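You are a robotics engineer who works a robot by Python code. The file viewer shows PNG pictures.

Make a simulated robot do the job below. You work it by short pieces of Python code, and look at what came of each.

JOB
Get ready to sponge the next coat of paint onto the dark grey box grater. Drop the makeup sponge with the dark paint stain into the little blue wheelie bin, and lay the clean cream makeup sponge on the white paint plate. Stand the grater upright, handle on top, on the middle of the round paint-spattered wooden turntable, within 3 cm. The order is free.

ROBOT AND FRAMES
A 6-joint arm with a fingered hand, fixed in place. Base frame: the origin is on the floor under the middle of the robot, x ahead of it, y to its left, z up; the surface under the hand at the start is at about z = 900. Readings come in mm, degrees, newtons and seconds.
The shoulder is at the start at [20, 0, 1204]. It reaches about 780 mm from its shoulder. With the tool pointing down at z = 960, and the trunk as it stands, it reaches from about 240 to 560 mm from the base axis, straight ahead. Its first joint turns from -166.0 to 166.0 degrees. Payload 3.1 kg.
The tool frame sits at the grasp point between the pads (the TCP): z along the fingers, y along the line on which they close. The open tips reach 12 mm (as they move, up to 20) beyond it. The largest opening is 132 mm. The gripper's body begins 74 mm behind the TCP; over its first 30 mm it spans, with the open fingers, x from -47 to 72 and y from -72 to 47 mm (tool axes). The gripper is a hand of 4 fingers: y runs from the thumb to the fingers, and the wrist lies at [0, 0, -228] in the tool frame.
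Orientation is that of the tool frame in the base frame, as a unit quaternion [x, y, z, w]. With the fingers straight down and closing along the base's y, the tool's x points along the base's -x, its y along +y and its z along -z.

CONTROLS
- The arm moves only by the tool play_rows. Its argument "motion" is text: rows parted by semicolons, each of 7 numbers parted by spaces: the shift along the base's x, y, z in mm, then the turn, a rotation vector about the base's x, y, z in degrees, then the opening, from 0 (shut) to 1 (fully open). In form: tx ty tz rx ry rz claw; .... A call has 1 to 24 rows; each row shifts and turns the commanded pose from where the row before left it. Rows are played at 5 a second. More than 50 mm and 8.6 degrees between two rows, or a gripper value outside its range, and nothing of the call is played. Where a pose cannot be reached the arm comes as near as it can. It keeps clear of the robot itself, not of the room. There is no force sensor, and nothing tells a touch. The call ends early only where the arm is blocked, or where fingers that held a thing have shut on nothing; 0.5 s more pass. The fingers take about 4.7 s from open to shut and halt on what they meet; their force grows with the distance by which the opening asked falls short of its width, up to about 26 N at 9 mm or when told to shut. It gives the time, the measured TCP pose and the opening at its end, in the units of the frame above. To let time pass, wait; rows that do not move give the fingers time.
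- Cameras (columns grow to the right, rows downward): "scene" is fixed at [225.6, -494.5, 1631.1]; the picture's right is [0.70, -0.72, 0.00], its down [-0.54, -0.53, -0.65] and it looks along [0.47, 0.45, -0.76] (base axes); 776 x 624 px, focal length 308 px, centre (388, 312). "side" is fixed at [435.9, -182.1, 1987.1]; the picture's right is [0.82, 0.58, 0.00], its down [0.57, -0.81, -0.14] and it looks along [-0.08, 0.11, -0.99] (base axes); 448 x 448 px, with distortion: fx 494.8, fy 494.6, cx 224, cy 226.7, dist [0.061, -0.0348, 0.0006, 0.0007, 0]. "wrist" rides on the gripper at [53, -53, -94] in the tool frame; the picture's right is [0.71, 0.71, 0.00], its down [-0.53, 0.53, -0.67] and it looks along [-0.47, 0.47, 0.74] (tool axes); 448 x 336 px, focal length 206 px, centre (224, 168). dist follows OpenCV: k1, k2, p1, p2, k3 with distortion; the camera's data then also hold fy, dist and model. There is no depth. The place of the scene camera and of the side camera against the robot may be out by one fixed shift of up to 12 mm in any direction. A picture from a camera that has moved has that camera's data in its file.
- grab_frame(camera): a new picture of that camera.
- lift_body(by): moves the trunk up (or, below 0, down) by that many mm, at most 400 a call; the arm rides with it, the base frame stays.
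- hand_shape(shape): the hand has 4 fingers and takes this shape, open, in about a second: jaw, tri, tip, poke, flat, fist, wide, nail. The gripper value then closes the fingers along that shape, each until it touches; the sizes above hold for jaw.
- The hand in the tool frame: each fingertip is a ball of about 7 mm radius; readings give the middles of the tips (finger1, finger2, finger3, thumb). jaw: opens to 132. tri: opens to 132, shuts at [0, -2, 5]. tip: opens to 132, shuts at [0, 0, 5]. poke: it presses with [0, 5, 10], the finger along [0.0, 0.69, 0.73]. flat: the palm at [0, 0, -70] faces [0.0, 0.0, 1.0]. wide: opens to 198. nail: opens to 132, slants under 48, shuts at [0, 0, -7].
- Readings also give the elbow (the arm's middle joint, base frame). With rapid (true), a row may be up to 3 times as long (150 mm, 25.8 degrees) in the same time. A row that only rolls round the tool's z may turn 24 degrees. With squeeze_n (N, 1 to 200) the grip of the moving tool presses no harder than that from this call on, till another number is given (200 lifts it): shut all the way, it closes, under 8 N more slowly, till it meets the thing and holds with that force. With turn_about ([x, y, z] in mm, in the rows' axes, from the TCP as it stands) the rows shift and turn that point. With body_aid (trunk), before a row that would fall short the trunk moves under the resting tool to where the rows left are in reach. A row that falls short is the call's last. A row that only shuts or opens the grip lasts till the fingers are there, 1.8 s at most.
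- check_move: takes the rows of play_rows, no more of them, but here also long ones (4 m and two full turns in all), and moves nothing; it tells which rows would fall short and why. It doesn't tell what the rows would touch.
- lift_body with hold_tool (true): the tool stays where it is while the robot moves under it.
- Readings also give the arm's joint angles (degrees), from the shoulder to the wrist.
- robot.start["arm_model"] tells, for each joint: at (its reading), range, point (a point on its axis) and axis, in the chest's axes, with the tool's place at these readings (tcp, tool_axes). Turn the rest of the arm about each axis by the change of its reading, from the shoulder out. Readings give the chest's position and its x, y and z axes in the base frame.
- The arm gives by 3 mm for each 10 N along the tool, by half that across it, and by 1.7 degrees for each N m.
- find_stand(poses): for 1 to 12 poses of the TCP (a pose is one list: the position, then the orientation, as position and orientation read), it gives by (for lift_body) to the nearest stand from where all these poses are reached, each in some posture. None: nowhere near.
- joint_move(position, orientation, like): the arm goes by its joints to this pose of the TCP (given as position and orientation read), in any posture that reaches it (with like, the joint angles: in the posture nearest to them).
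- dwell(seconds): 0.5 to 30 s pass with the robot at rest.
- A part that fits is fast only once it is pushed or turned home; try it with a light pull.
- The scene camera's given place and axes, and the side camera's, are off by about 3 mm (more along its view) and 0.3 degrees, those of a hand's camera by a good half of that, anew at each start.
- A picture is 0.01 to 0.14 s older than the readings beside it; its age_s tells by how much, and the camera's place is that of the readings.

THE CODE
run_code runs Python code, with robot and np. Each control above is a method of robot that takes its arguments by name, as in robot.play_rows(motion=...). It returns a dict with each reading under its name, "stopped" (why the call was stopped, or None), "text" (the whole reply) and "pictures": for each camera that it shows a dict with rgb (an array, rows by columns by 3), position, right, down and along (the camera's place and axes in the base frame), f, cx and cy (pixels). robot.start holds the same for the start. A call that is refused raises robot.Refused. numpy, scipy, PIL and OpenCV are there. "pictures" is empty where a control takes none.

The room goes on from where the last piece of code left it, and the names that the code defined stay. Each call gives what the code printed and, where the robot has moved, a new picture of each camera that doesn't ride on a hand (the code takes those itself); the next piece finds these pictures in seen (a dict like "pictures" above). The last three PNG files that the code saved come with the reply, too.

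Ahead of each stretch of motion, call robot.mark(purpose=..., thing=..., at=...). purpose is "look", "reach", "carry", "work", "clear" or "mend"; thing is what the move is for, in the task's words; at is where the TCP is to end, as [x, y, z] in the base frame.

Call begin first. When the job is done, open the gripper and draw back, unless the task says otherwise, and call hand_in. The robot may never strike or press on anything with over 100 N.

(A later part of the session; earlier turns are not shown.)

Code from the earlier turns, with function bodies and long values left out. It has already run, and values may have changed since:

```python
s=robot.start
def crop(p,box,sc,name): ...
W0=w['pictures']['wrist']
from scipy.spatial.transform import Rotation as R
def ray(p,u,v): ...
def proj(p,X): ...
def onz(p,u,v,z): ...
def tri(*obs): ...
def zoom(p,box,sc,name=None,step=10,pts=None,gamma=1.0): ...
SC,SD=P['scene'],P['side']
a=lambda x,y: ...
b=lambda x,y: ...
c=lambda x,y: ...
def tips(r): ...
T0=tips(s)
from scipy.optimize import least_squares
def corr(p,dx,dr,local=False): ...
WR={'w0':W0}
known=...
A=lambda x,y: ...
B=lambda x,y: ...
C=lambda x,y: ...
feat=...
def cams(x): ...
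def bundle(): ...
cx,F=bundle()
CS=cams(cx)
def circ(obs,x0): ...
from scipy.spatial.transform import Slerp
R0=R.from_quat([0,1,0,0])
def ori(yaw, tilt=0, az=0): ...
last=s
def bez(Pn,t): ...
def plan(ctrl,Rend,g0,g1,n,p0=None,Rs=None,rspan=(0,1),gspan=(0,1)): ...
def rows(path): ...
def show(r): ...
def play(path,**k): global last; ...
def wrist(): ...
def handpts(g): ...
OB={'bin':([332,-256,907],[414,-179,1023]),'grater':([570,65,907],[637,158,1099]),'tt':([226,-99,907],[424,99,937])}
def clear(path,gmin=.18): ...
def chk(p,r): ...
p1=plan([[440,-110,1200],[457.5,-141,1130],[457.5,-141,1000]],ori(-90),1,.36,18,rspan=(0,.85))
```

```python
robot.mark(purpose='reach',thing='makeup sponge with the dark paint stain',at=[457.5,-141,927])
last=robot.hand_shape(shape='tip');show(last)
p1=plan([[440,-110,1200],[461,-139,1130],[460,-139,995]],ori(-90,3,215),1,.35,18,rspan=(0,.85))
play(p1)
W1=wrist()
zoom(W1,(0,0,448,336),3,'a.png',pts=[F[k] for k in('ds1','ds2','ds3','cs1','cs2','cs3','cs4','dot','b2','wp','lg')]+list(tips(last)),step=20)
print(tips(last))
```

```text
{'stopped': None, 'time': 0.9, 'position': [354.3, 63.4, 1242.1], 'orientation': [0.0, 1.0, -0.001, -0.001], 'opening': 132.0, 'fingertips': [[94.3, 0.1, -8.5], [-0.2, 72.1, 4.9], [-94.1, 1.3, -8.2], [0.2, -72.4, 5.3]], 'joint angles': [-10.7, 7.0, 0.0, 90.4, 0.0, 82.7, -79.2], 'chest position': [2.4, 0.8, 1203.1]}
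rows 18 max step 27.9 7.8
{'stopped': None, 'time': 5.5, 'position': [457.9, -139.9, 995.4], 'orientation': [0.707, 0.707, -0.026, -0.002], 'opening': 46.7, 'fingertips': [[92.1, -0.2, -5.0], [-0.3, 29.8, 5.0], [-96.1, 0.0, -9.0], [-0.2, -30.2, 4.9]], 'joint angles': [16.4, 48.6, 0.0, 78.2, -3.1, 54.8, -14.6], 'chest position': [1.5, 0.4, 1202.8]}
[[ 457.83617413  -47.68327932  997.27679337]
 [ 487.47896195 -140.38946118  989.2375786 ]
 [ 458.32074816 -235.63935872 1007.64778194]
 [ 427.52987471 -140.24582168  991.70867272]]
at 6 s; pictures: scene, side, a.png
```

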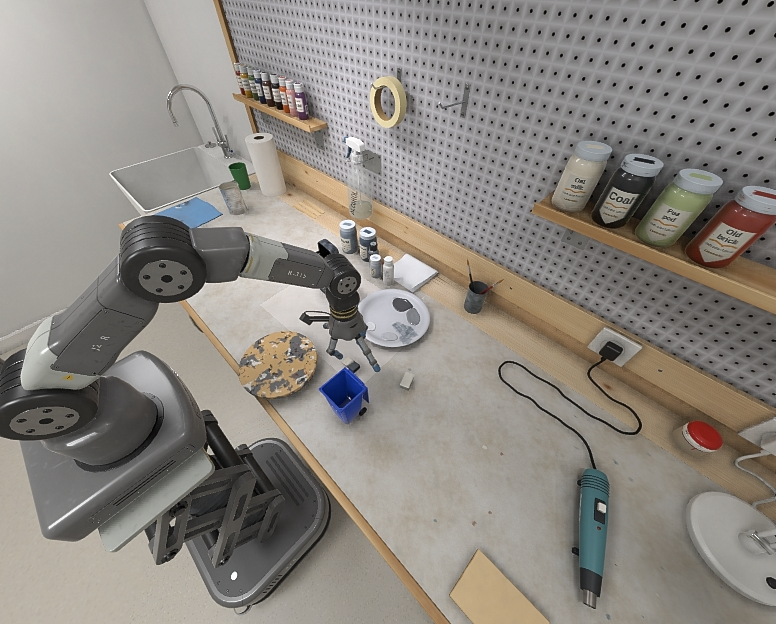

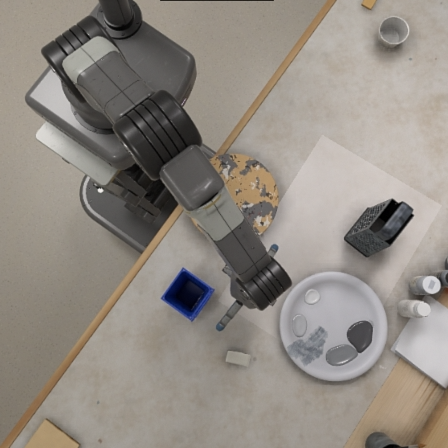

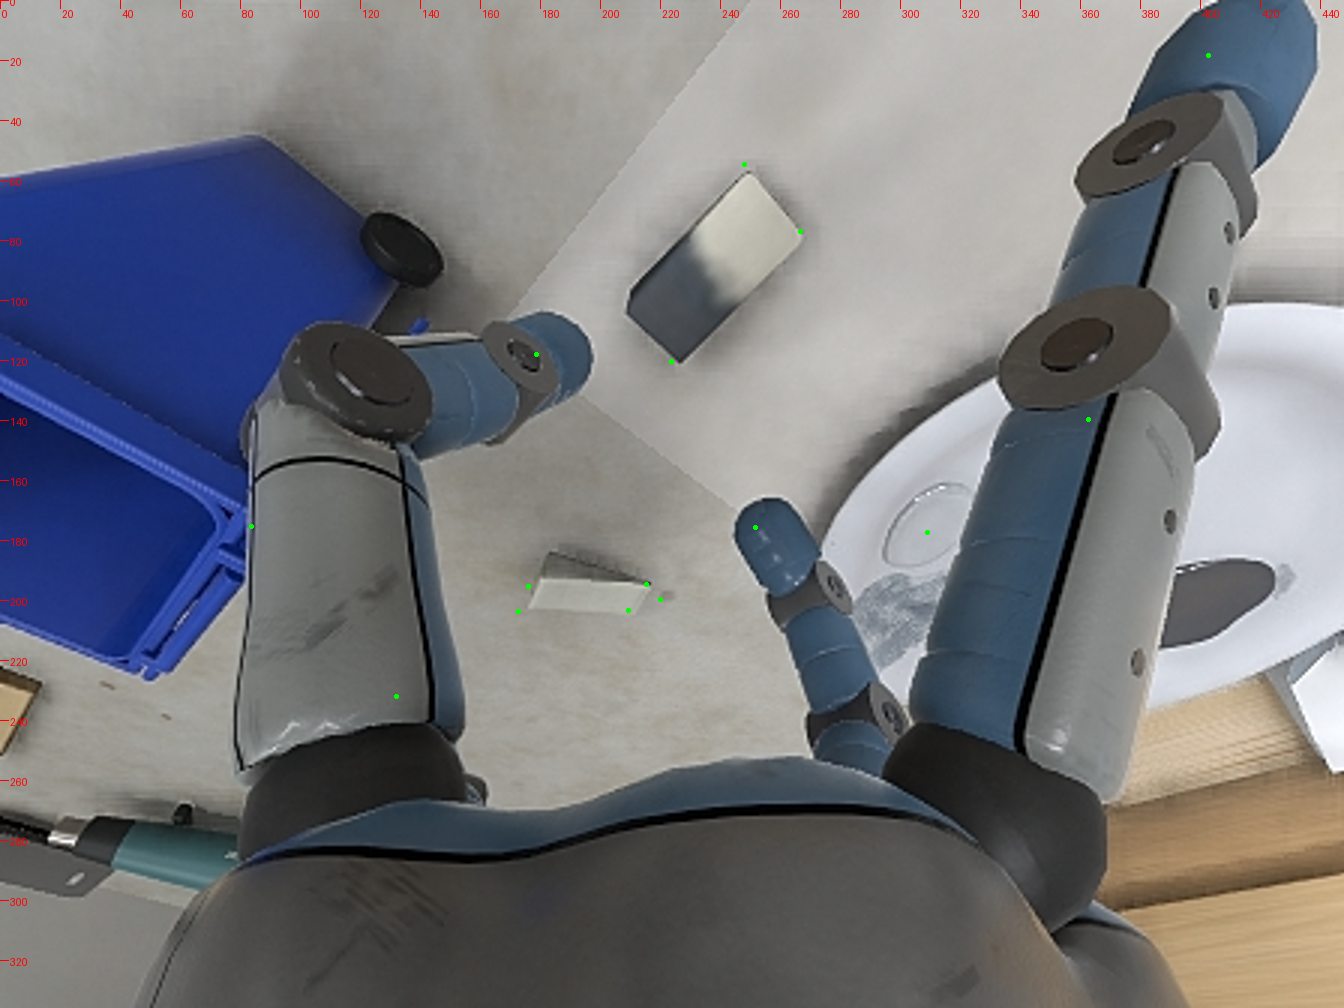

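```python
zoom(W1,(195,45,280,130),11,'a.png')
zoom(W1,(165,175,235,215),14,'b.png')
zoom(W1,(0,100,110,240),7,'c.png',gamma=.7)
```

```text
at 6 s; pictures: a.png, b.png, c.png
```

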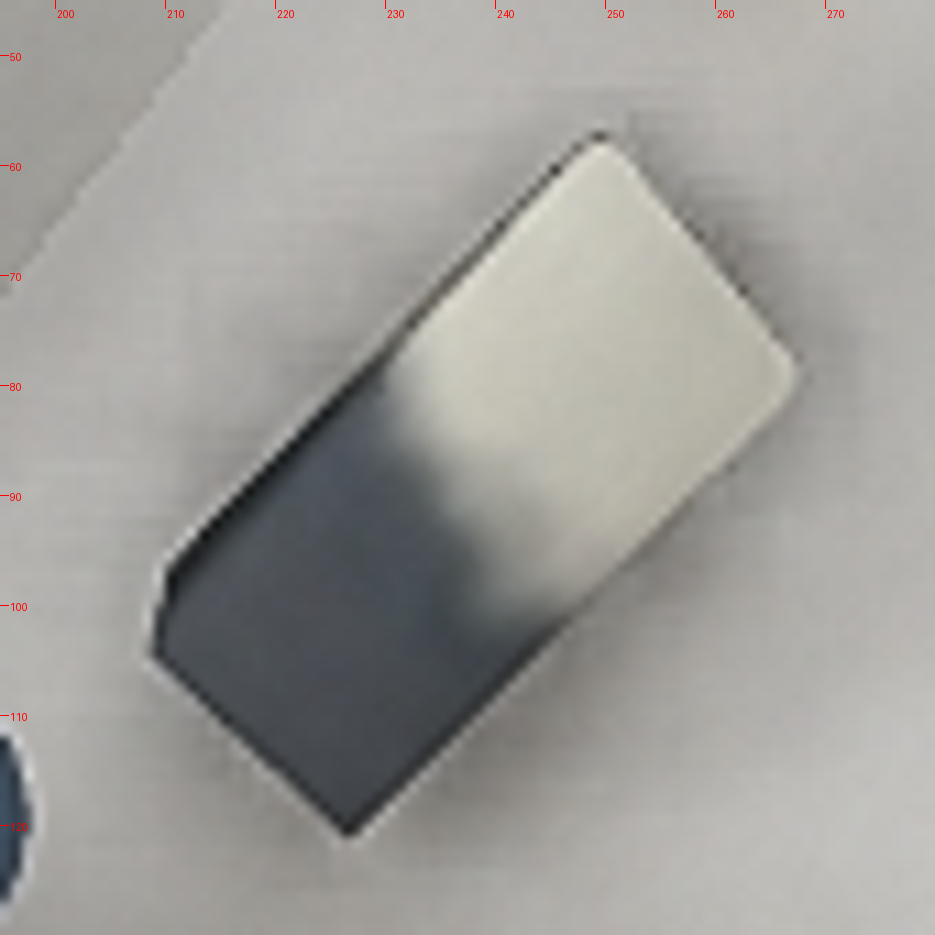

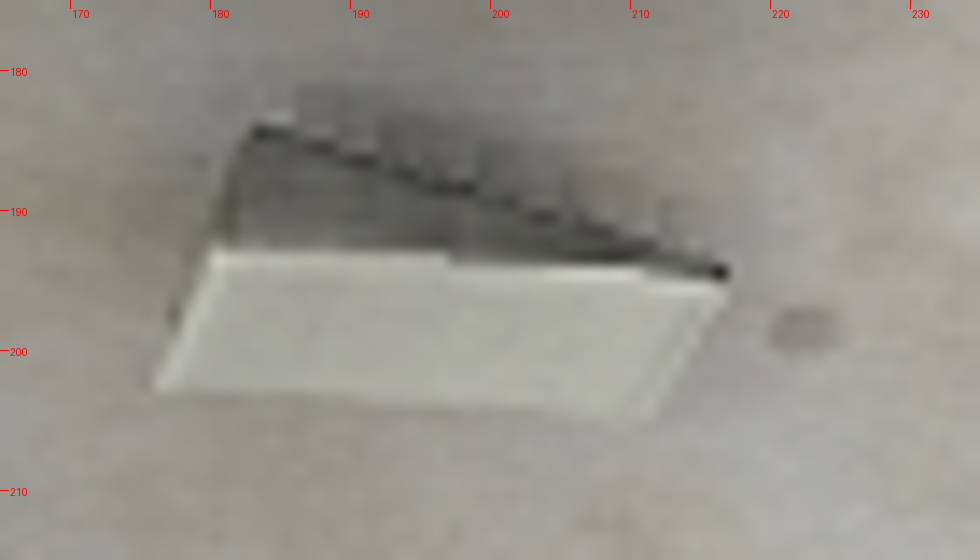

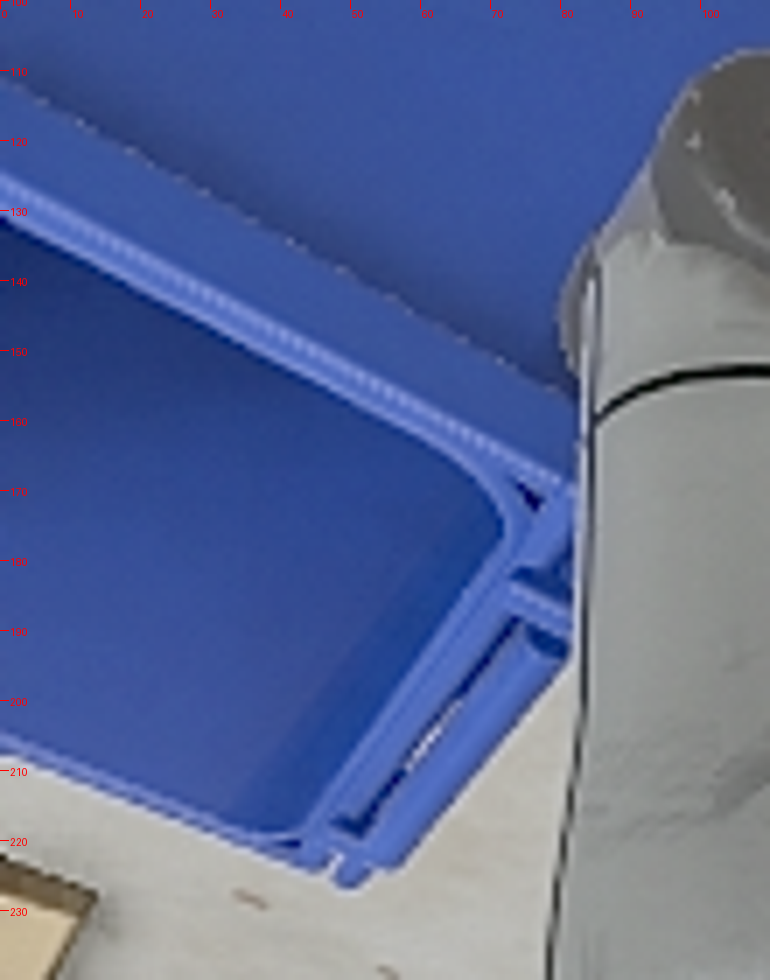

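```python
WR['w1']=W1
for n,u,v in[('ds1',249.7,56.6),('ds2',268.5,78.3),('ds3',226.6,121.6),('cs1',180.2,192.6),('cs2',175.7,202.9),('cs3',217.5,195.0),('cs4',211.5,205),('dot',222.4,198.5)]:
    feat[n][0].append(('w1',u,v))
feat['ds4']=([('sd',237.6,289.8),('w1',208.3,104.5)],0)
cx,F=bundle();CS=cams(cx)
for n in F: print(n,F[n].round(1))
zt=cx[21]
print('bottom corners',onz(CS['w1'],210,96.3,zt),onz(CS['w1'],182.8,183.5,zt),onz(CS['w1'],217.3,194,zt))
print('bin inner',[onz(CS['w1'],u,v,1020).round() for u,v in[(0,131),(62,164),(71,178),(44,216),(30,217),(0,205)]])
print('bin hinge',[onz(CS['w1'],u,v,1020).round() for u,v in[(81,194),(57,223)]])
print('bin inner side',[onz(CS['sd'],*B(u,v)[1:],1020).round() for u,v in[(133,522),(240,598),(163,706),(56,630)]])
```

```text
cam [-5.61 -1.76 -9.94  0.43 -0.49  0.07 -0.14 -0.05  0.08 -1.06  0.26 -0.85
  0.07 -0.17  0.11 -1.11  0.05 -0.12 -0.06 -0.02  0.02] table 904.8 rms 0.34 max 1.4
pc1 [404.9 238.3 904.6]
pc2 [704.7 254.2 904.6]
dot [ 559.  -249.4  904.6]
gb1 [572.4  70.6 904.9]
gb2 [576.5 158.6 905. ]
gb3 [635.2  66.  904.9]
gt1 [ 579.1   75.7 1060.7]
gt2 [ 583.7  150.5 1057.9]
gt3 [ 628.3   73.2 1058.2]
b1 [ 335.  -181.8 1017. ]
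b2 [ 410.3 -181.5 1020.2]
b3 [ 334.8 -254.4 1018.1]
b4 [ 408.6 -254.2 1022. ]
wp [585.6 -72.6 909. ]
lg [ 596.9 -138.3  909.7]
mg [ 701.  -138.   909.7]
dg [710.6 -82.8 912.2]
tt [328.1  17.7 936.3]
cs1 [ 502.6 -266.1  921. ]
cs2 [ 511.3 -287.7  920.3]
cs3 [ 547.9 -247.5  905.6]
cs4 [ 557.  -269.8  905. ]
ds1 [ 447.3 -105.4  911.1]
ds2 [ 471.7 -105.3  907.5]
ds3 [ 471.2 -153.8  921.4]
ds4 [ 448.  -153.   923.8]
bottom corners [ 448.49345292 -153.78331197  904.76245101] [ 502.75900216 -265.91419556  904.76245101] [ 547.19344976 -246.90508561  904.76245101]
bin inner [array([ 373., -184., 1020.]), array([ 398., -184., 1020.]), array([ 404., -191., 1020.]), array([ 404., -240., 1020.]), array([ 398., -249., 1020.]), array([ 383., -249., 1020.])]
bin hinge [array([ 412., -200., 1020.]), array([ 412., -242., 1020.])]
bin inner side [array([ 339., -186., 1020.]), array([ 402., -186., 1020.]), array([ 402., -249., 1020.]), array([ 339., -249., 1020.])]
at 6 s; pictures: none, as the robot has not moved
```

```python
robot.mark(purpose='reach',thing='makeup sponge with the dark paint stain',at=[459.5,-142.5,919.5])
p2=plan([[459.8,-142.5,950],[459.8,-142.5,919.5]],ori(-90),.35,.30,6)
print(clear(p2))
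play(p2)
W2=wrist()
zoom(corr(W2,cx[15:18],cx[18:21],True),(0,0,448,336),3,'a.png',pts=[F[k] for k in('ds1','ds2','ds3','ds4','cs1','cs2','cs3','cs4','dot')]+list(tips(last)),step=20)
print(tips(last))
```

```text
{'bin': 8.6, 'grater': 148.9, 'tt': 28.1}
rows 6 max step 16.3 0.6
{'stopped': None, 'time': 7.1, 'position': [460.6, -141.9, 920.1], 'orientation': [0.707, 0.707, 0.0, 0.0], 'opening': 39.6, 'fingertips': [[97.8, 0.0, -10.2], [-0.1, 26.8, 4.7], [-97.1, -0.1, -10.6], [-0.1, -26.9, 6.8]], 'joint angles': [18.0, 57.7, 0.0, 78.7, 0.1, 43.5, -18.0], 'chest position': [1.4, 0.4, 1202.8]}
[[ 460.6  -44.1  930.3]
 [ 487.4 -142.   915.4]
 [ 460.5 -239.   930.7]
 [ 433.7 -142.   913.3]]
at 7 s; pictures: scene, side, a.png
```

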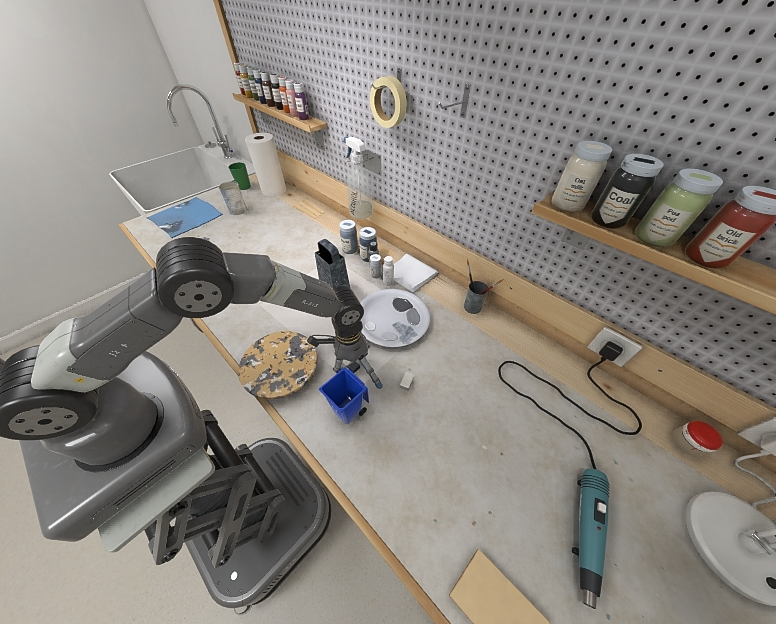

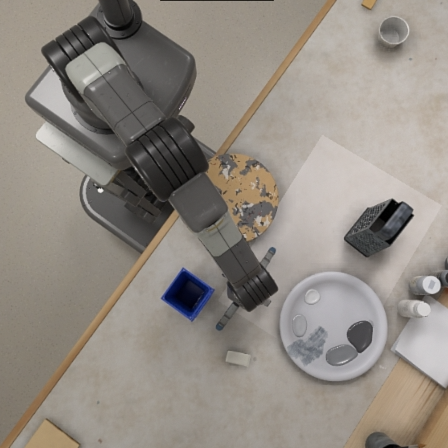

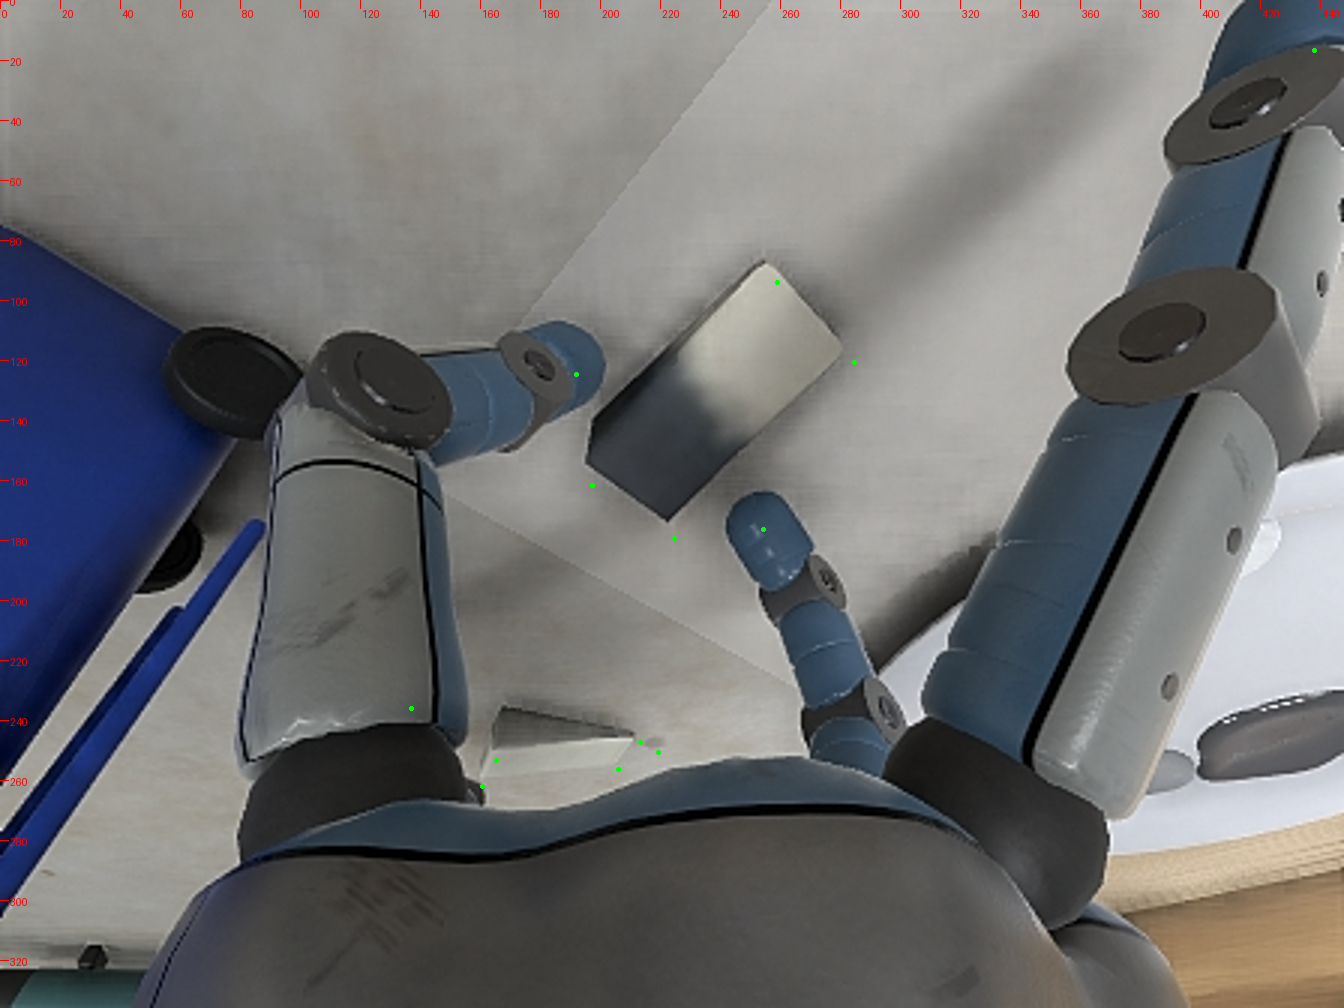

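```python
WR['w2']=W2
for n,u,v in[('ds1',767,259),('ds2',846,349),('ds3',668,523),('ds4',585,461),('cs1',492,749),('cs2',482,778),('cs3',635,735),('cs4',613,765),('dot',654,743)]:
    feat[n][0].append(('w2',u/3,v/3))
feat['dsb']=([('w1',210,96.3),('w2',591/3,425/3)],1)
feat['csb']=([('w1',182.8,183.5),('w2',500/3,707/3)],1)
def cams2(x):
    d=cams(x)
    for i,k in enumerate(WR): d[k]=corr(d[k],x[22+6*i:25+6*i],x[25+6*i:28+6*i])
    return d
def bundle():
    names=list(feat);N=22+6*len(WR)
    c0=cams(np.zeros(22))
    X0=np.concatenate([tri(*[(c0[o[0]],o[1],o[2]) for o in feat[n][0]])[0] for n in names])
    sig=np.array([7]*3+[2.5]*3+[.25]*3+[2.5]*3+[.25]*3+[1.3]*3+[.17]*3+[1e6]+([.7]*3+[.1]*3)*len(WR))
    def res(x):
        cs=cams2(x); r=[x[:N]/sig]
        for k,X,u,v in known: r.append((proj(cs[k],X)-[u,v])/.8)
        for i,n in enumerate(names):
            X=x[N+3*i:N+3+3*i]
            for k,u,v in feat[n][0]: r.append((proj(cs[k],X)-[u,v])/.6)
            if feat[n][1]: r.append([(X[2]-x[21])/1.0])
        return np.concatenate(r)
    x0=np.zeros(N);x0[21]=905
    o=least_squares(res,np.concatenate([x0,X0]),loss='soft_l1')
    np.set_printoptions(suppress=True,precision=2)
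    print('cam',o.x[:N].round(2),'table',o.x[21].round(1),'rms',np.sqrt((o.fun**2).mean()).round(2),'max',abs(o.fun).max().round(1))
    return o.x[:N],{n:o.x[N+3*i:N+3+3*i] for i,n in enumerate(names)}
cx,F=bundle();CS=cams2(cx)
for n in F: print(n,F[n].round(1))
for n in ('ds1','ds2','ds3','ds4','dsb','csb','cs1','dot'): print(n,tri(*[(WR[o[0]],o[1],o[2]) for o in feat[n][0] if o[0][0]=='w']))
print(W2['position'],W2['along'],W1['position'],W2['age_s'],W1['age_s'])
W2b=wrist();print(W2b['position'],np.abs(W2b['rgb'].astype(int)-W2['rgb']).mean())
zoom(W2b,(150,70,300,260),6,'a.png',pts=list(tips(last)))
```

```text
cam [ -5.16  -3.98  -6.88  -0.01  -1.15  -0.29  -0.16   0.09   0.07  -0.54
   0.62  -0.35   0.12  -0.11   0.11  -0.08   0.03  -0.21  -0.02  -0.04
   0.06 901.83   0.01   0.15  -0.06   0.02  -0.    -0.    -1.74   0.22
  -0.1    0.01   0.04  -0.04   0.62  -0.21   0.25  -0.02  -0.03   0.01] table 901.8 rms 0.45 max 2.5
pc1 [404.5 240.1 901.6]
pc2 [705.9 256.3 901.6]
dot [ 559.5 -250.7  901.1]
gb1 [573.2  71.1 902. ]
gb2 [577.5 160.2 902. ]
gb3 [636.3  66.6 901.9]
gt1 [ 580.    75.9 1058.9]
gt2 [ 584.8  151.9 1055.8]
gt3 [ 629.6   73.8 1055.9]
b1 [ 334.5 -182.8 1015. ]
b2 [ 410.2 -182.5 1018.1]
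b3 [ 334.3 -255.8 1016. ]
b4 [ 408.5 -255.6 1019.8]
wp [586.6 -72.8 905.5]
lg [ 598.1 -138.8  906. ]
mg [ 702.4 -138.9  906.7]
dg [712.4 -83.  908.4]
tt [327.3  18.1 933.6]
cs1 [ 502.7 -267.9  917.2]
cs2 [ 512.  -289.3  916.9]
cs3 [ 548.4 -249.   902.5]
cs4 [ 557.4 -271.3  903. ]
ds1 [ 447.4 -105.   903.1]
ds2 [ 471.9 -104.9  903.4]
ds3 [ 471.6 -154.4  916.7]
ds4 [ 448.3 -154.7  915.6]
dsb [ 448.2 -154.5  902.3]
csb [ 502.3 -267.8  902. ]
ds1 (array([ 453.6, -107.7,  884.1]), [0.3, 0.3])
ds2 (array([ 477.1, -106.1,  893.2]), [0.0, 0.0])
ds3 (array([ 476.2, -158.5,  909. ]), [0.6, 0.6])
ds4 (array([ 452.4, -159.9,  905.9]), [1.0, 1.0])
dsb (array([ 449.4, -155.3,  899.8]), [1.0, 1.0])
csb (array([ 505.1, -271.1,  898.9]), [1.4, 1.4])
cs1 (array([ 506.5, -273.2,  913.1]), [1.1, 1.1])
dot (array([ 565.1, -255.4,  896.2]), [0.9, 0.9])
[ 405.4  -87.3 1014.1] [ 0.47 -0.47 -0.74] [ 410.5  -82.3 1089.3] 0.038 0.031
[ 405.4  -87.3 1014.1] 1.5431149022108843
at 7 s; pictures: a.png
```

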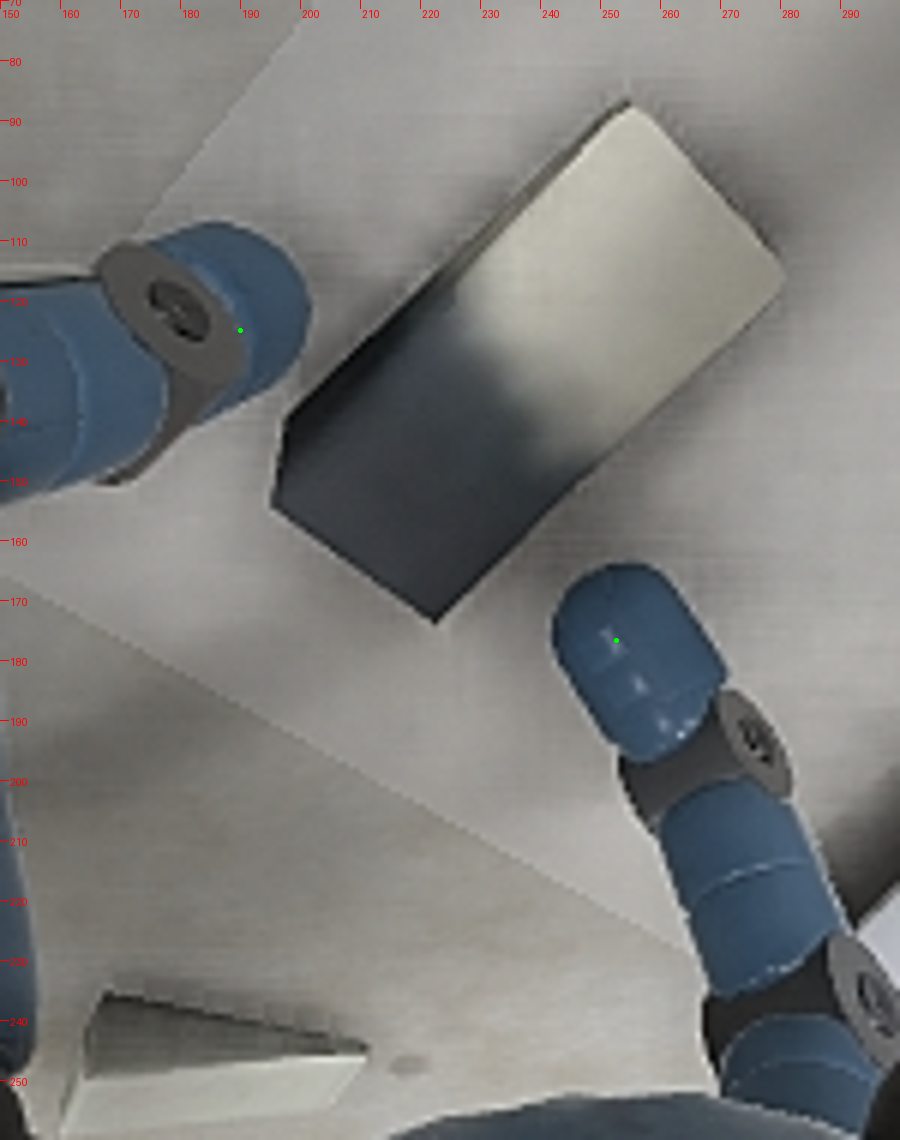

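```python
robot.mark(purpose='reach',thing='makeup sponge with the dark paint stain',at=[460,-146,914.5])
play('-0.3 -2 -2.8 0 0 0 0.29; -0.2 -2 -2.7 0 0 0 0.28; 0 0 0 0 0 0 0; 0 0 0 0 0 0 0',squeeze_n=5)
W3=wrist()
zoom(W3,(100,50,350,270),5,'a.png',pts=list(tips(last)),step=20)
print(tips(last));print(last['text'])
```

```text
{'stopped': None, 'time': 10.1, 'position': [460.1, -146.6, 915.4], 'orientation': [0.707, 0.707, 0.0, 0.0], 'opening': 0.0, 'fingertips': [[86.9, 0.2, -1.6], [0.3, 10.5, 7.6], [-88.7, 0.4, -4.3], [-0.3, -5.9, 5.9]], 'joint angles': [18.5, 58.6, 0.0, 78.0, 0.1, 43.3, -18.6], 'chest position': [1.3, 0.4, 1202.8]}
[[ 460.3  -59.7  917. ]
 [ 470.6 -146.3  907.8]
 [ 460.5 -235.3  919.7]
 [ 454.2 -146.9  909.5]]
time: 10.1
position: [460.1, -146.6, 915.4]
orientation: [0.707, 0.707, 0.0, 0.0]
opening: 0.0
shape: tip
fingertips: [[86.9, 0.2, -1.6], [0.3, 10.5, 7.6], [-88.7, 0.4, -4.3], [-0.3, -5.9, 5.9]]
joint angles: [18.5, 58.6, 0.0, 78.0, 0.1, 43.3, -18.6]
elbow: [257.8, -81.6, 1316.2]
joints allow a turn about the tool's z of: [190.0, -150.0]
trunk travel left (down, up): [-328.0, 58.0]
chest position: [1.3, 0.4, 1202.8]
chest axes: [[1.0, 0.0, -0.0013], [0.0, 1.0, -0.0003], [0.0013, 0.0003, 1.0]]
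at 10 s; pictures: scene, side, a.png
```

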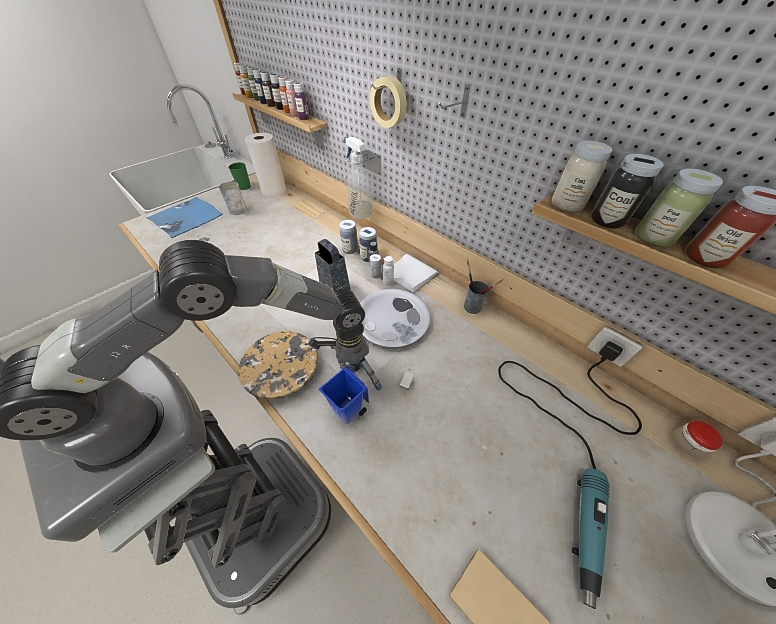

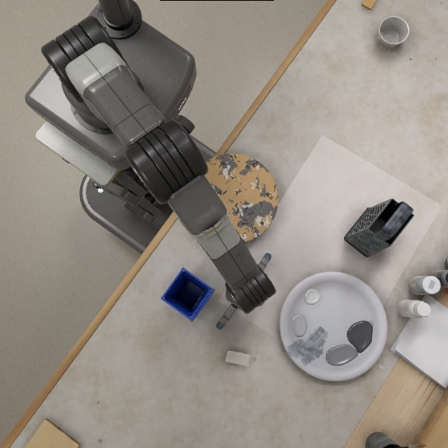

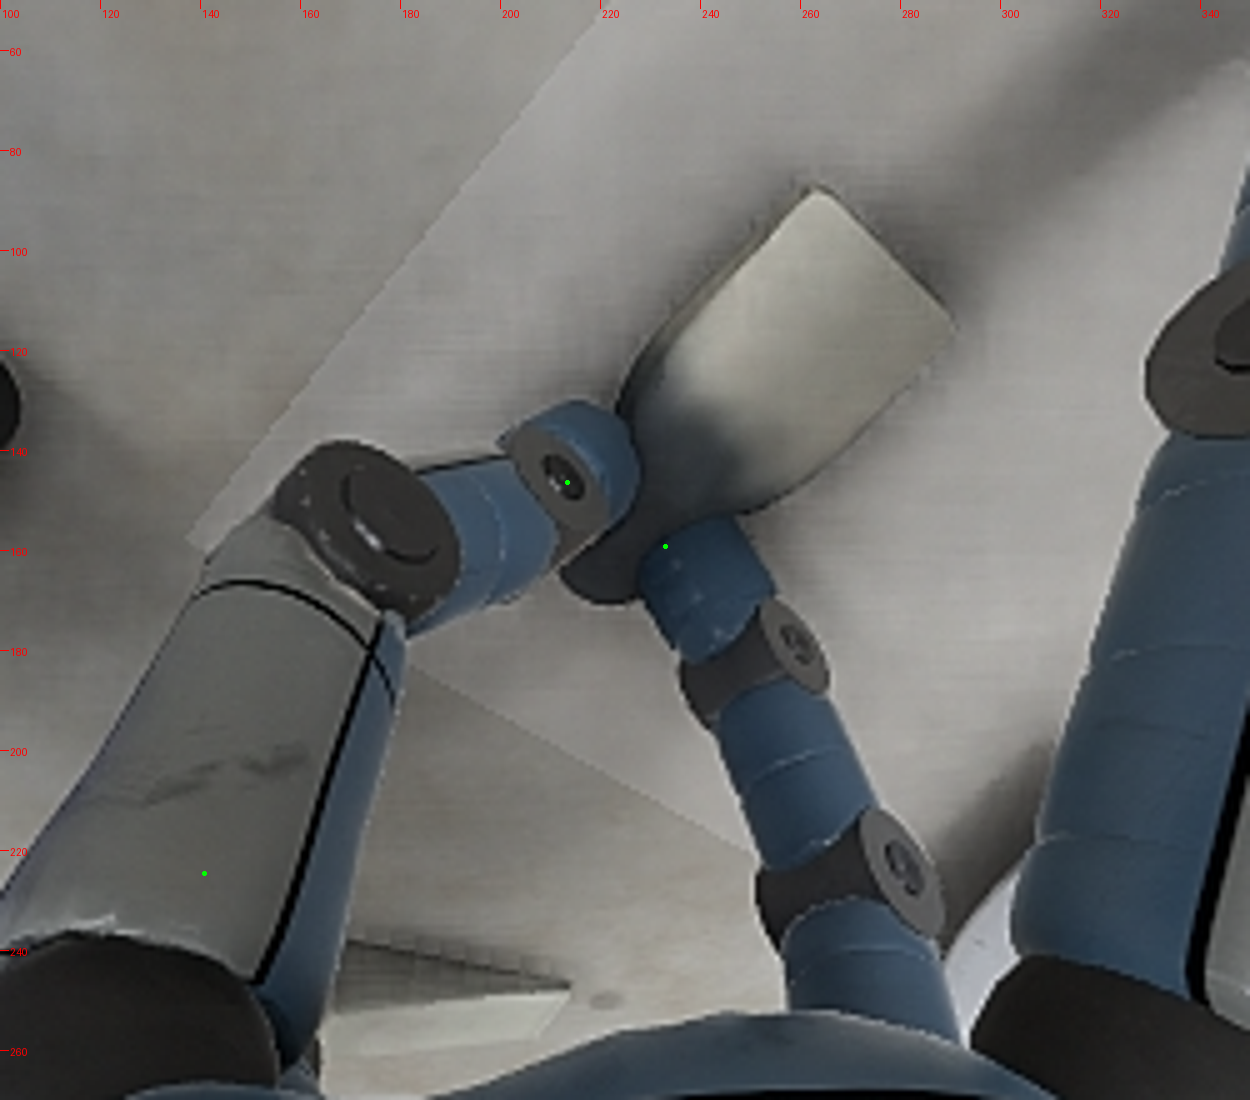

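```python
robot.mark(purpose='carry',thing='makeup sponge with the dark paint stain',at=[371,-234.5,1040])
p3=plan([[462,-146,1050],[455,-152,1095],[371,-234.5,1105],[371,-234.5,1042]],ori(-90),0,0,13)
print(clear(p3),[p[0].round() for p in p3])
play(p3)
W4=wrist()
zoom(W4,(0,0,448,336),3,'a.png',pts=[F[k] for k in('b1','b2','b3','b4')]+list(tips(last)),step=20)
```

```text
{'bin': 1.0, 'grater': 152.4, 'tt': 28.0} [array([ 460., -147.,  915.]), array([ 460., -147.,  920.]), array([ 460., -147.,  933.]), array([ 460., -147.,  955.]), array([ 459., -148.,  983.]), array([ 457., -151., 1011.]), array([ 451., -156., 1038.]), array([ 440., -167., 1061.]), array([ 423., -183., 1077.]), array([ 404., -203., 1082.]), array([ 384., -221., 1074.]), array([ 374., -232., 1059.]), array([ 371., -234., 1046.]), array([ 371., -234., 1042.])]
rows 13 max step 28.3 0.0
{'stopped': None, 'time': 13.0, 'position': [370.9, -234.2, 1041.3], 'orientation': [0.707, 0.707, 0.0, 0.0], 'opening': 0.0, 'fingertips': [[78.5, -0.3, 1.6], [0.1, 8.8, 6.7], [-79.3, 0.2, 1.8], [0.5, -5.1, 6.1]], 'joint angles': [33.8, 35.3, 0.0, 92.3, 0.1, 52.4, -33.9], 'chest position': [1.2, 0.1, 1202.8]}
at 13 s; pictures: scene, side, a.png
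```

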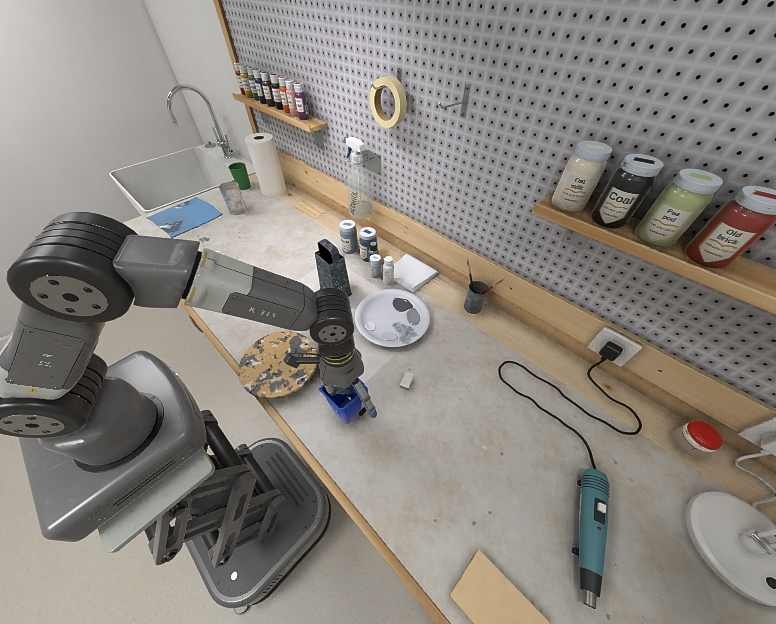

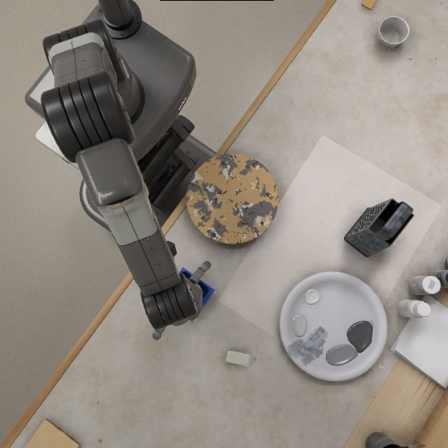

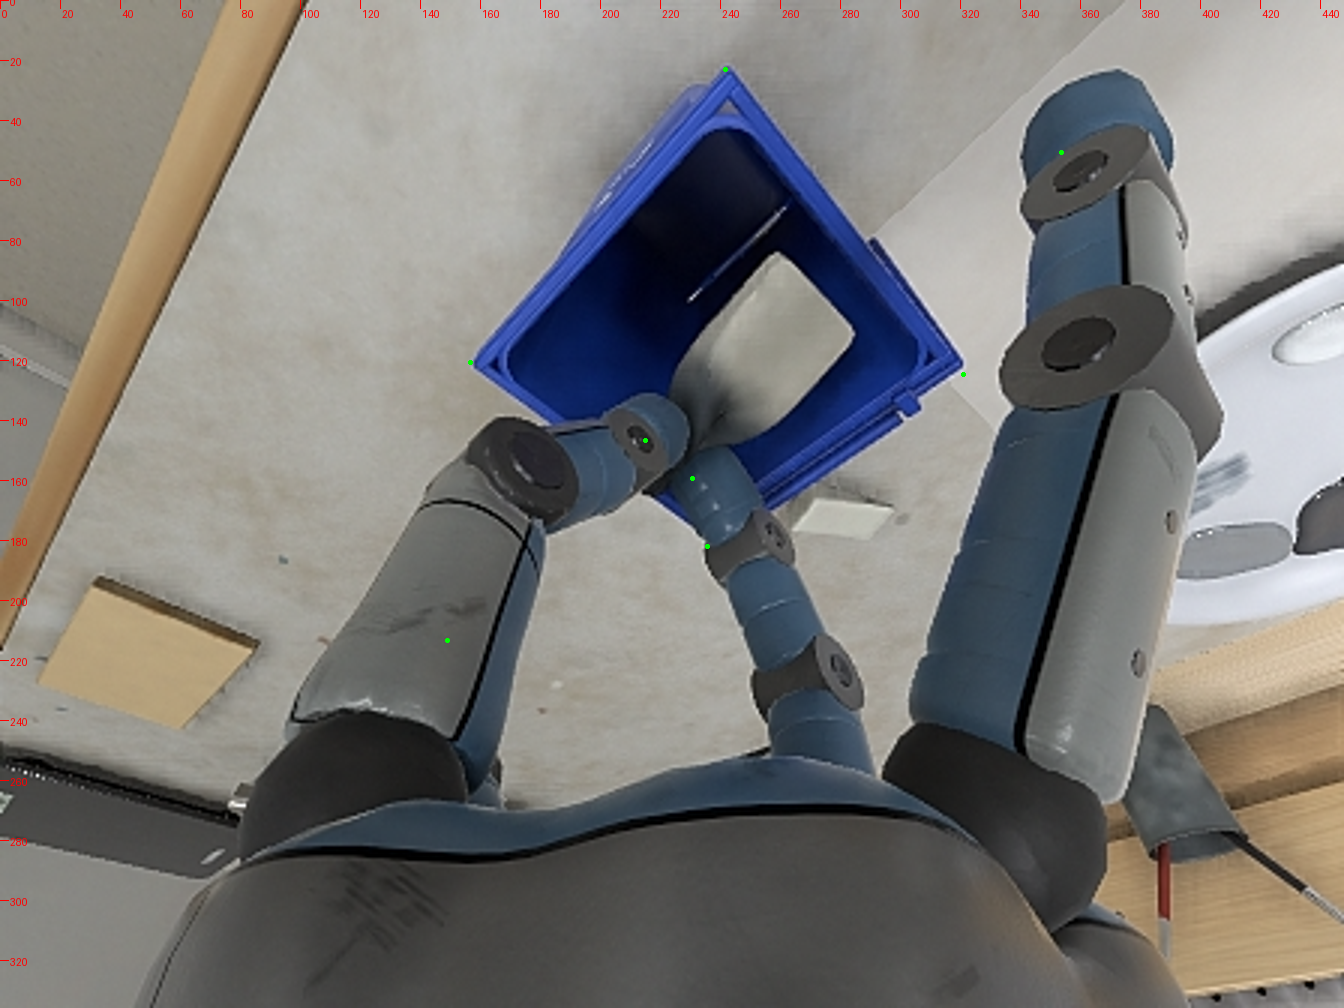

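```python
print([onz(W4,u/3,v/3,z).round() for z in (1024,1030) for u,v in[(778,250),(857,333)]],[onz(W4,u/3,v/3,1017).round() for u,v in[(725,112),(922,358),(500,362)]])
robot.mark(purpose='carry',thing='makeup sponge with the dark paint stain',at=[371,-234.5,1032])
play('0 0 -5 0 0 0 0; 0 0 -4 0 0 0 0')
robot.mark(purpose='clear',thing='makeup sponge with the dark paint stain',at=[371,-234.5,1032])
play('0 0 0 0 0 0 0.27')
W5=wrist()
zoom(W5,(0,0,448,336),3,'a.png',pts=list(tips(last)),step=20,gamma=.7)
```

```text
[array([ 359., -193., 1024.]), array([ 382., -192., 1024.]), array([ 357., -193., 1030.]), array([ 379., -192., 1030.])] [array([ 338., -187., 1017.]), array([ 401., -187., 1017.]), array([ 338., -251., 1017.])]
{'stopped': None, 'time': 13.8, 'position': [372.0, -234.4, 1033.1], 'orientation': [0.707, 0.707, -0.001, -0.001], 'opening': 0.0, 'fingertips': [[78.5, -0.3, 1.6], [0.1, 8.8, 6.7], [-79.3, 0.2, 1.8], [0.5, -5.1, 6.1]], 'joint angles': [33.8, 36.3, 0.0, 92.6, 0.1, 51.0, -33.9], 'chest position': [1.1, 0.1, 1202.8]}
{'stopped': None, 'time': 14.9, 'position': [372.0, -234.4, 1033.2], 'orientation': [0.707, 0.707, 0.0, 0.0], 'opening': 38.4, 'fingertips': [[95.1, 0.3, -7.8], [0.0, 25.1, 5.2], [-94.8, -0.5, -8.3], [0.7, -25.8, 5.2]], 'joint angles': [33.8, 36.3, 0.0, 92.6, 0.1, 51.0, -33.9], 'chest position': [1.1, 0.1, 1202.8]}
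at 15 s; pictures: scene, side, a.png
```

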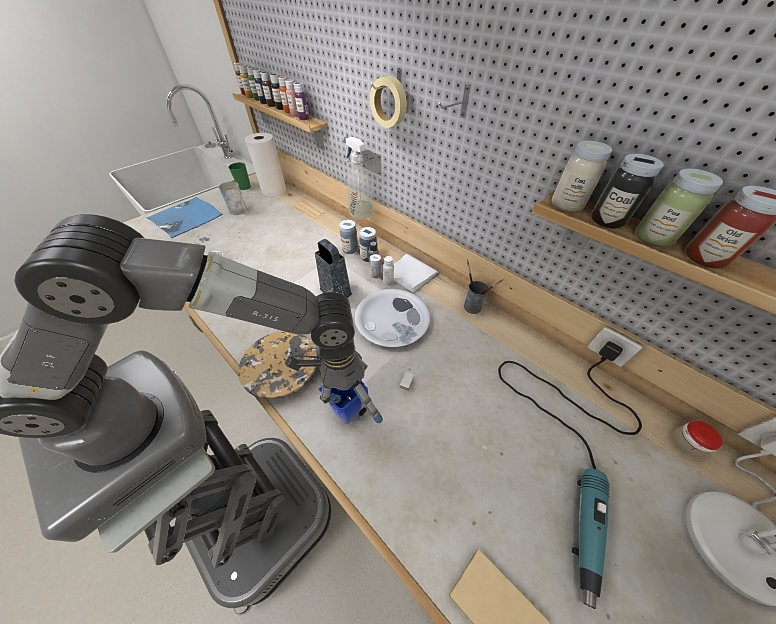

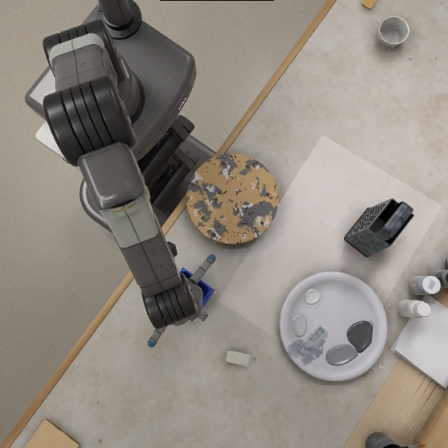

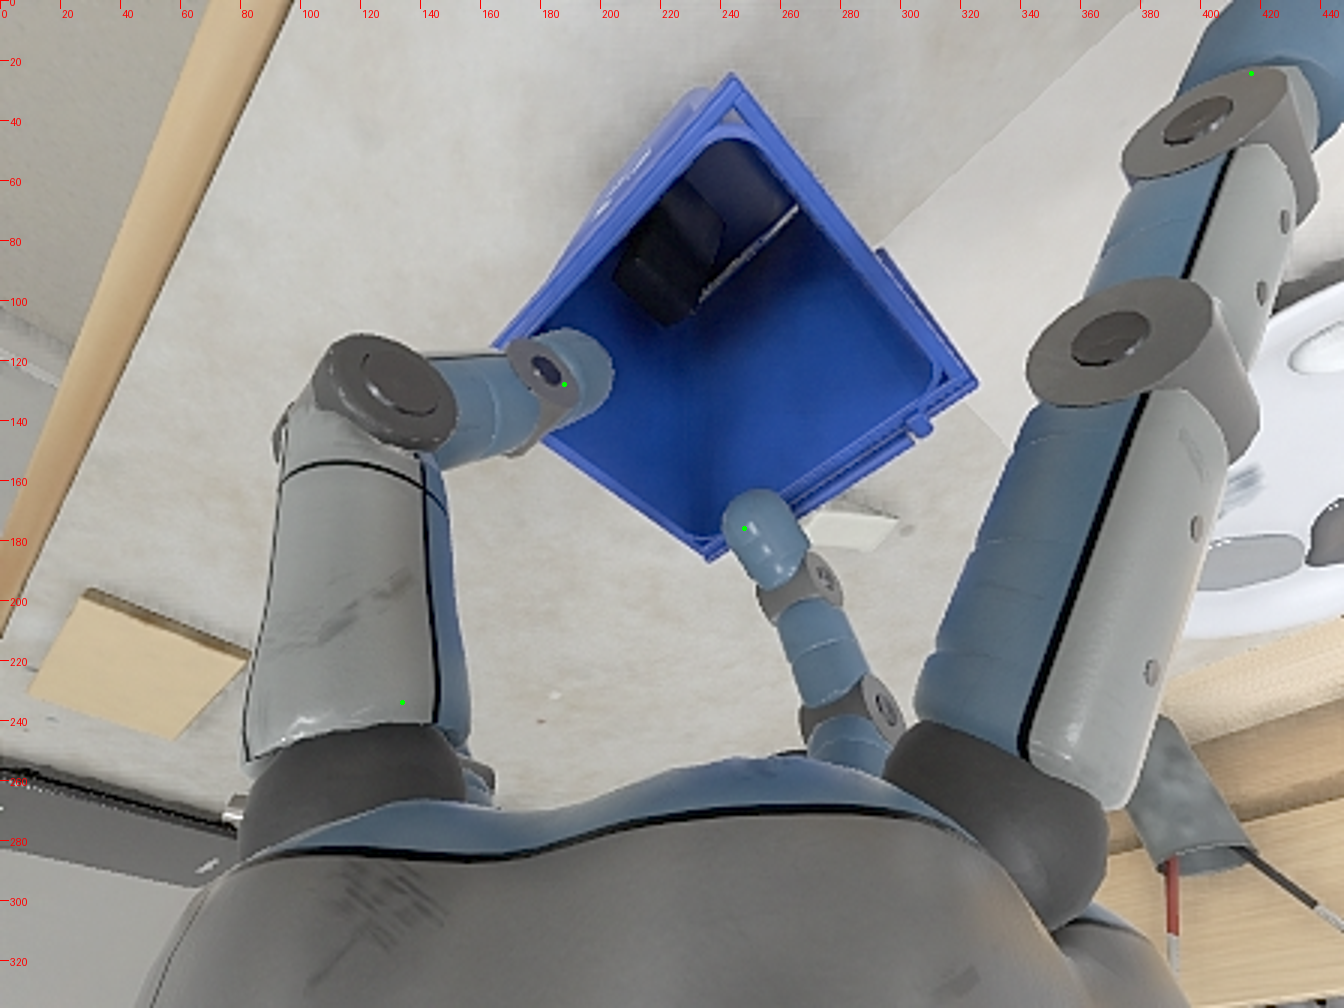

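```python
OB['bin']=([333,-257,901],[414,-181,1019]);OB['grater']=([572,65,901],[641,161,1096]);OB['tt']=([226,-99,901],[424,99,933])
def chk(p,r):
    pa=[(np.array(last['position']),R.from_quat(last['orientation']),.3),(np.array(p,float),r,.3)]
    w=np.array(p)+r.apply([0,0,-228]);
    print(p,'wrist dist',np.linalg.norm(w-[20.2,-.8,1203.5]).round(1),robot.check_move(motion=rows(pa))['text'])
for t,az in[(6,-10),(7,-10),(7,-20),(8,-20)]: chk([515.3,-275,915.5],ori(-157.9,t,az))
for t in(18,20,22): chk([628,-82,925],ori(-97,t,-7))
p4=plan([[380,-237,1085],[510,-273,1085],[513,-274,1010],[513.5,-274.5,950]],ori(-157.9,7,-15),.28,.30,13,rspan=(0,1))
print(clear(p4[2:]),[p[0].round() for p in p4],robot.check_move(motion=rows(p4))['text'])
```

```text
rows 1 max step 189.8 68.1
[515.3, -275, 915.5] wrist dist 546.9 every row is in reach
fingertips at the last pose, as now bent (base frame): [[601.0, -238.0, 931.0], [524.0, -298.0, 911.0], [426.0, -310.0, 914.0], [506.0, -251.0, 908.0]]
rows 1 max step 189.8 68.2
[515.3, -275, 915.5] wrist dist 543.3 every row is in reach
fingertips at the last pose, as now bent (base frame): [[601.0, -238.0, 932.0], [524.0, -298.0, 911.0], [426.0, -310.0, 912.0], [506.0, -251.0, 908.0]]
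rows 1 max step 189.8 68.2
[515.3, -275, 915.5] wrist dist 542.1 every row is in reach
fingertips at the last pose, as now bent (base frame): [[601.0, -238.0, 931.0], [524.0, -298.0, 911.0], [426.0, -310.0, 914.0], [506.0, -251.0, 907.0]]
rows 1 max step 189.8 68.3
[515.3, -275, 915.5] wrist dist 538.2 every row is in reach
fingertips at the last pose, as now bent (base frame): [[601.0, -238.0, 932.0], [524.0, -298.0, 912.0], [426.0, -310.0, 912.0], [506.0, -251.0, 907.0]]
rows 1 max step 317.0 19.3
[628, -82, 925] wrist dist 546.2 every row is in reach
fingertips at the last pose, as now bent (base frame): [[636.0, 13.0, 932.0], [652.0, -84.0, 927.0], [613.0, -175.0, 931.0], [605.0, -79.0, 911.0]]
rows 1 max step 317.0 21.2
[628, -82, 925] wrist dist 539.1 every row is in reach
fingertips at the last pose, as now bent (base frame): [[636.0, 13.0, 932.0], [652.0, -84.0, 928.0], [613.0, -175.0, 931.0], [605.0, -79.0, 911.0]]
rows 1 max step 317.0 23.1
[628, -82, 925] wrist dist 532.0 every row is in reach
fingertips at the last pose, as now bent (base frame): [[636.0, 13.0, 932.0], [652.0, -84.0, 929.0], [613.0, -175.0, 931.0], [606.0, -79.0, 910.0]]
rows 13 max step 24.3 7.0
{'bin': 9.5, 'grater': 238.3, 'tt': 122.8} [array([ 372., -234., 1033.]), array([ 373., -235., 1037.]), array([ 378., -236., 1047.]), array([ 392., -240., 1058.]), array([ 414., -246., 1065.]), array([ 438., -253., 1065.]), array([ 460., -259., 1059.]), array([ 481., -265., 1047.]), array([ 497., -269., 1029.]), array([ 507., -272., 1007.]), array([ 512., -274.,  984.]), array([ 513., -274.,  965.]), array([ 513., -274.,  954.]), array([ 514., -274.,  950.])] every row is in reach
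fingertips at the last pose, as now bent (base frame): [[599.0, -238.0, 966.0], [522.0, -297.0, 945.0], [424.0, -309.0, 947.0], [504.0, -251.0, 942.0]]
at 15 s; pictures: scene, side
```

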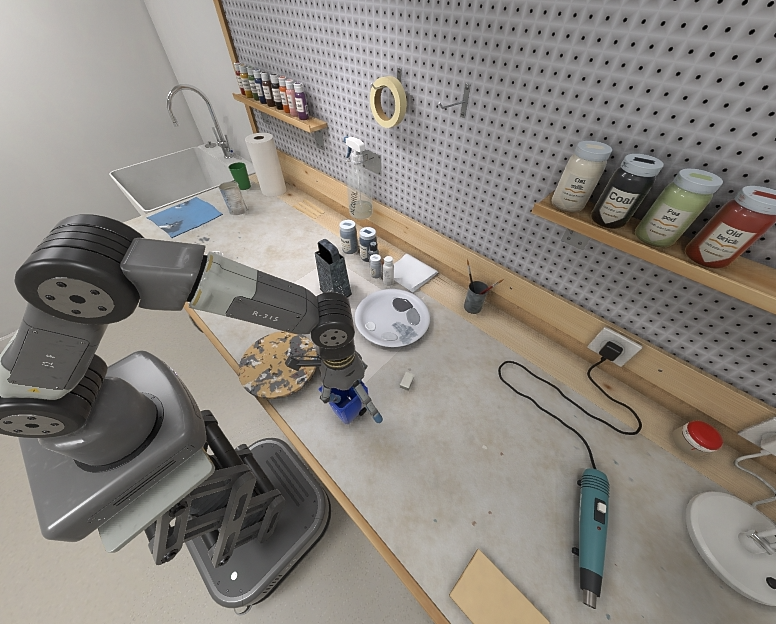

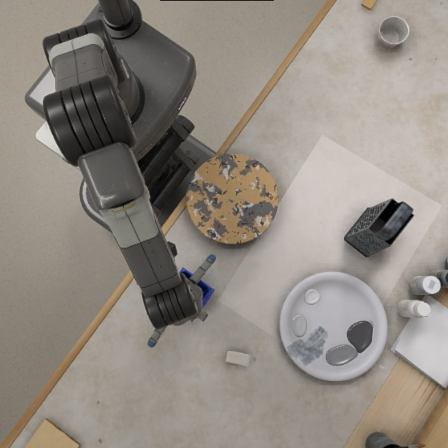

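```python
robot.mark(purpose='reach',thing='clean cream makeup sponge',at=[515.3,-275,917])
p4=plan([[374,-236,1095],[510,-273,1090],[513,-274,1010],[513.5,-274.5,950]],ori(-157.9,7,-12),.28,.30,13,rspan=(0,1))
play(p4)
W6=wrist()
zoom(W6,(0,0,448,336),3,'a.png',pts=[F[k] for k in('cs1','cs2','cs3','cs4','csb','dot','wp','lg','mg')]+list(tips(last)),step=20)
print(tips(last))
```

```text
rows 13 max step 25.2 7.0
{'stopped': None, 'time': 17.8, 'position': [511.4, -273.3, 947.6], 'orientation': [0.98, 0.191, 0.055, 0.023], 'opening': 40.9, 'fingertips': [[95.1, 0.3, -7.8], [0.2, 27.3, 5.3], [-94.8, -0.5, -8.3], [-0.1, -26.4, 5.6]], 'joint angles': [30.1, 73.8, 0.0, 38.8, 2.6, 61.0, 36.7], 'chest position': [1.6, -0.0, 1202.8]}
[[ 598.19 -237.56  964.78]
 [ 522.35 -298.63  944.16]
 [ 422.93 -308.35  946.43]
 [ 502.15 -249.03  940.29]]
at 18 s; pictures: scene, side, a.png
```

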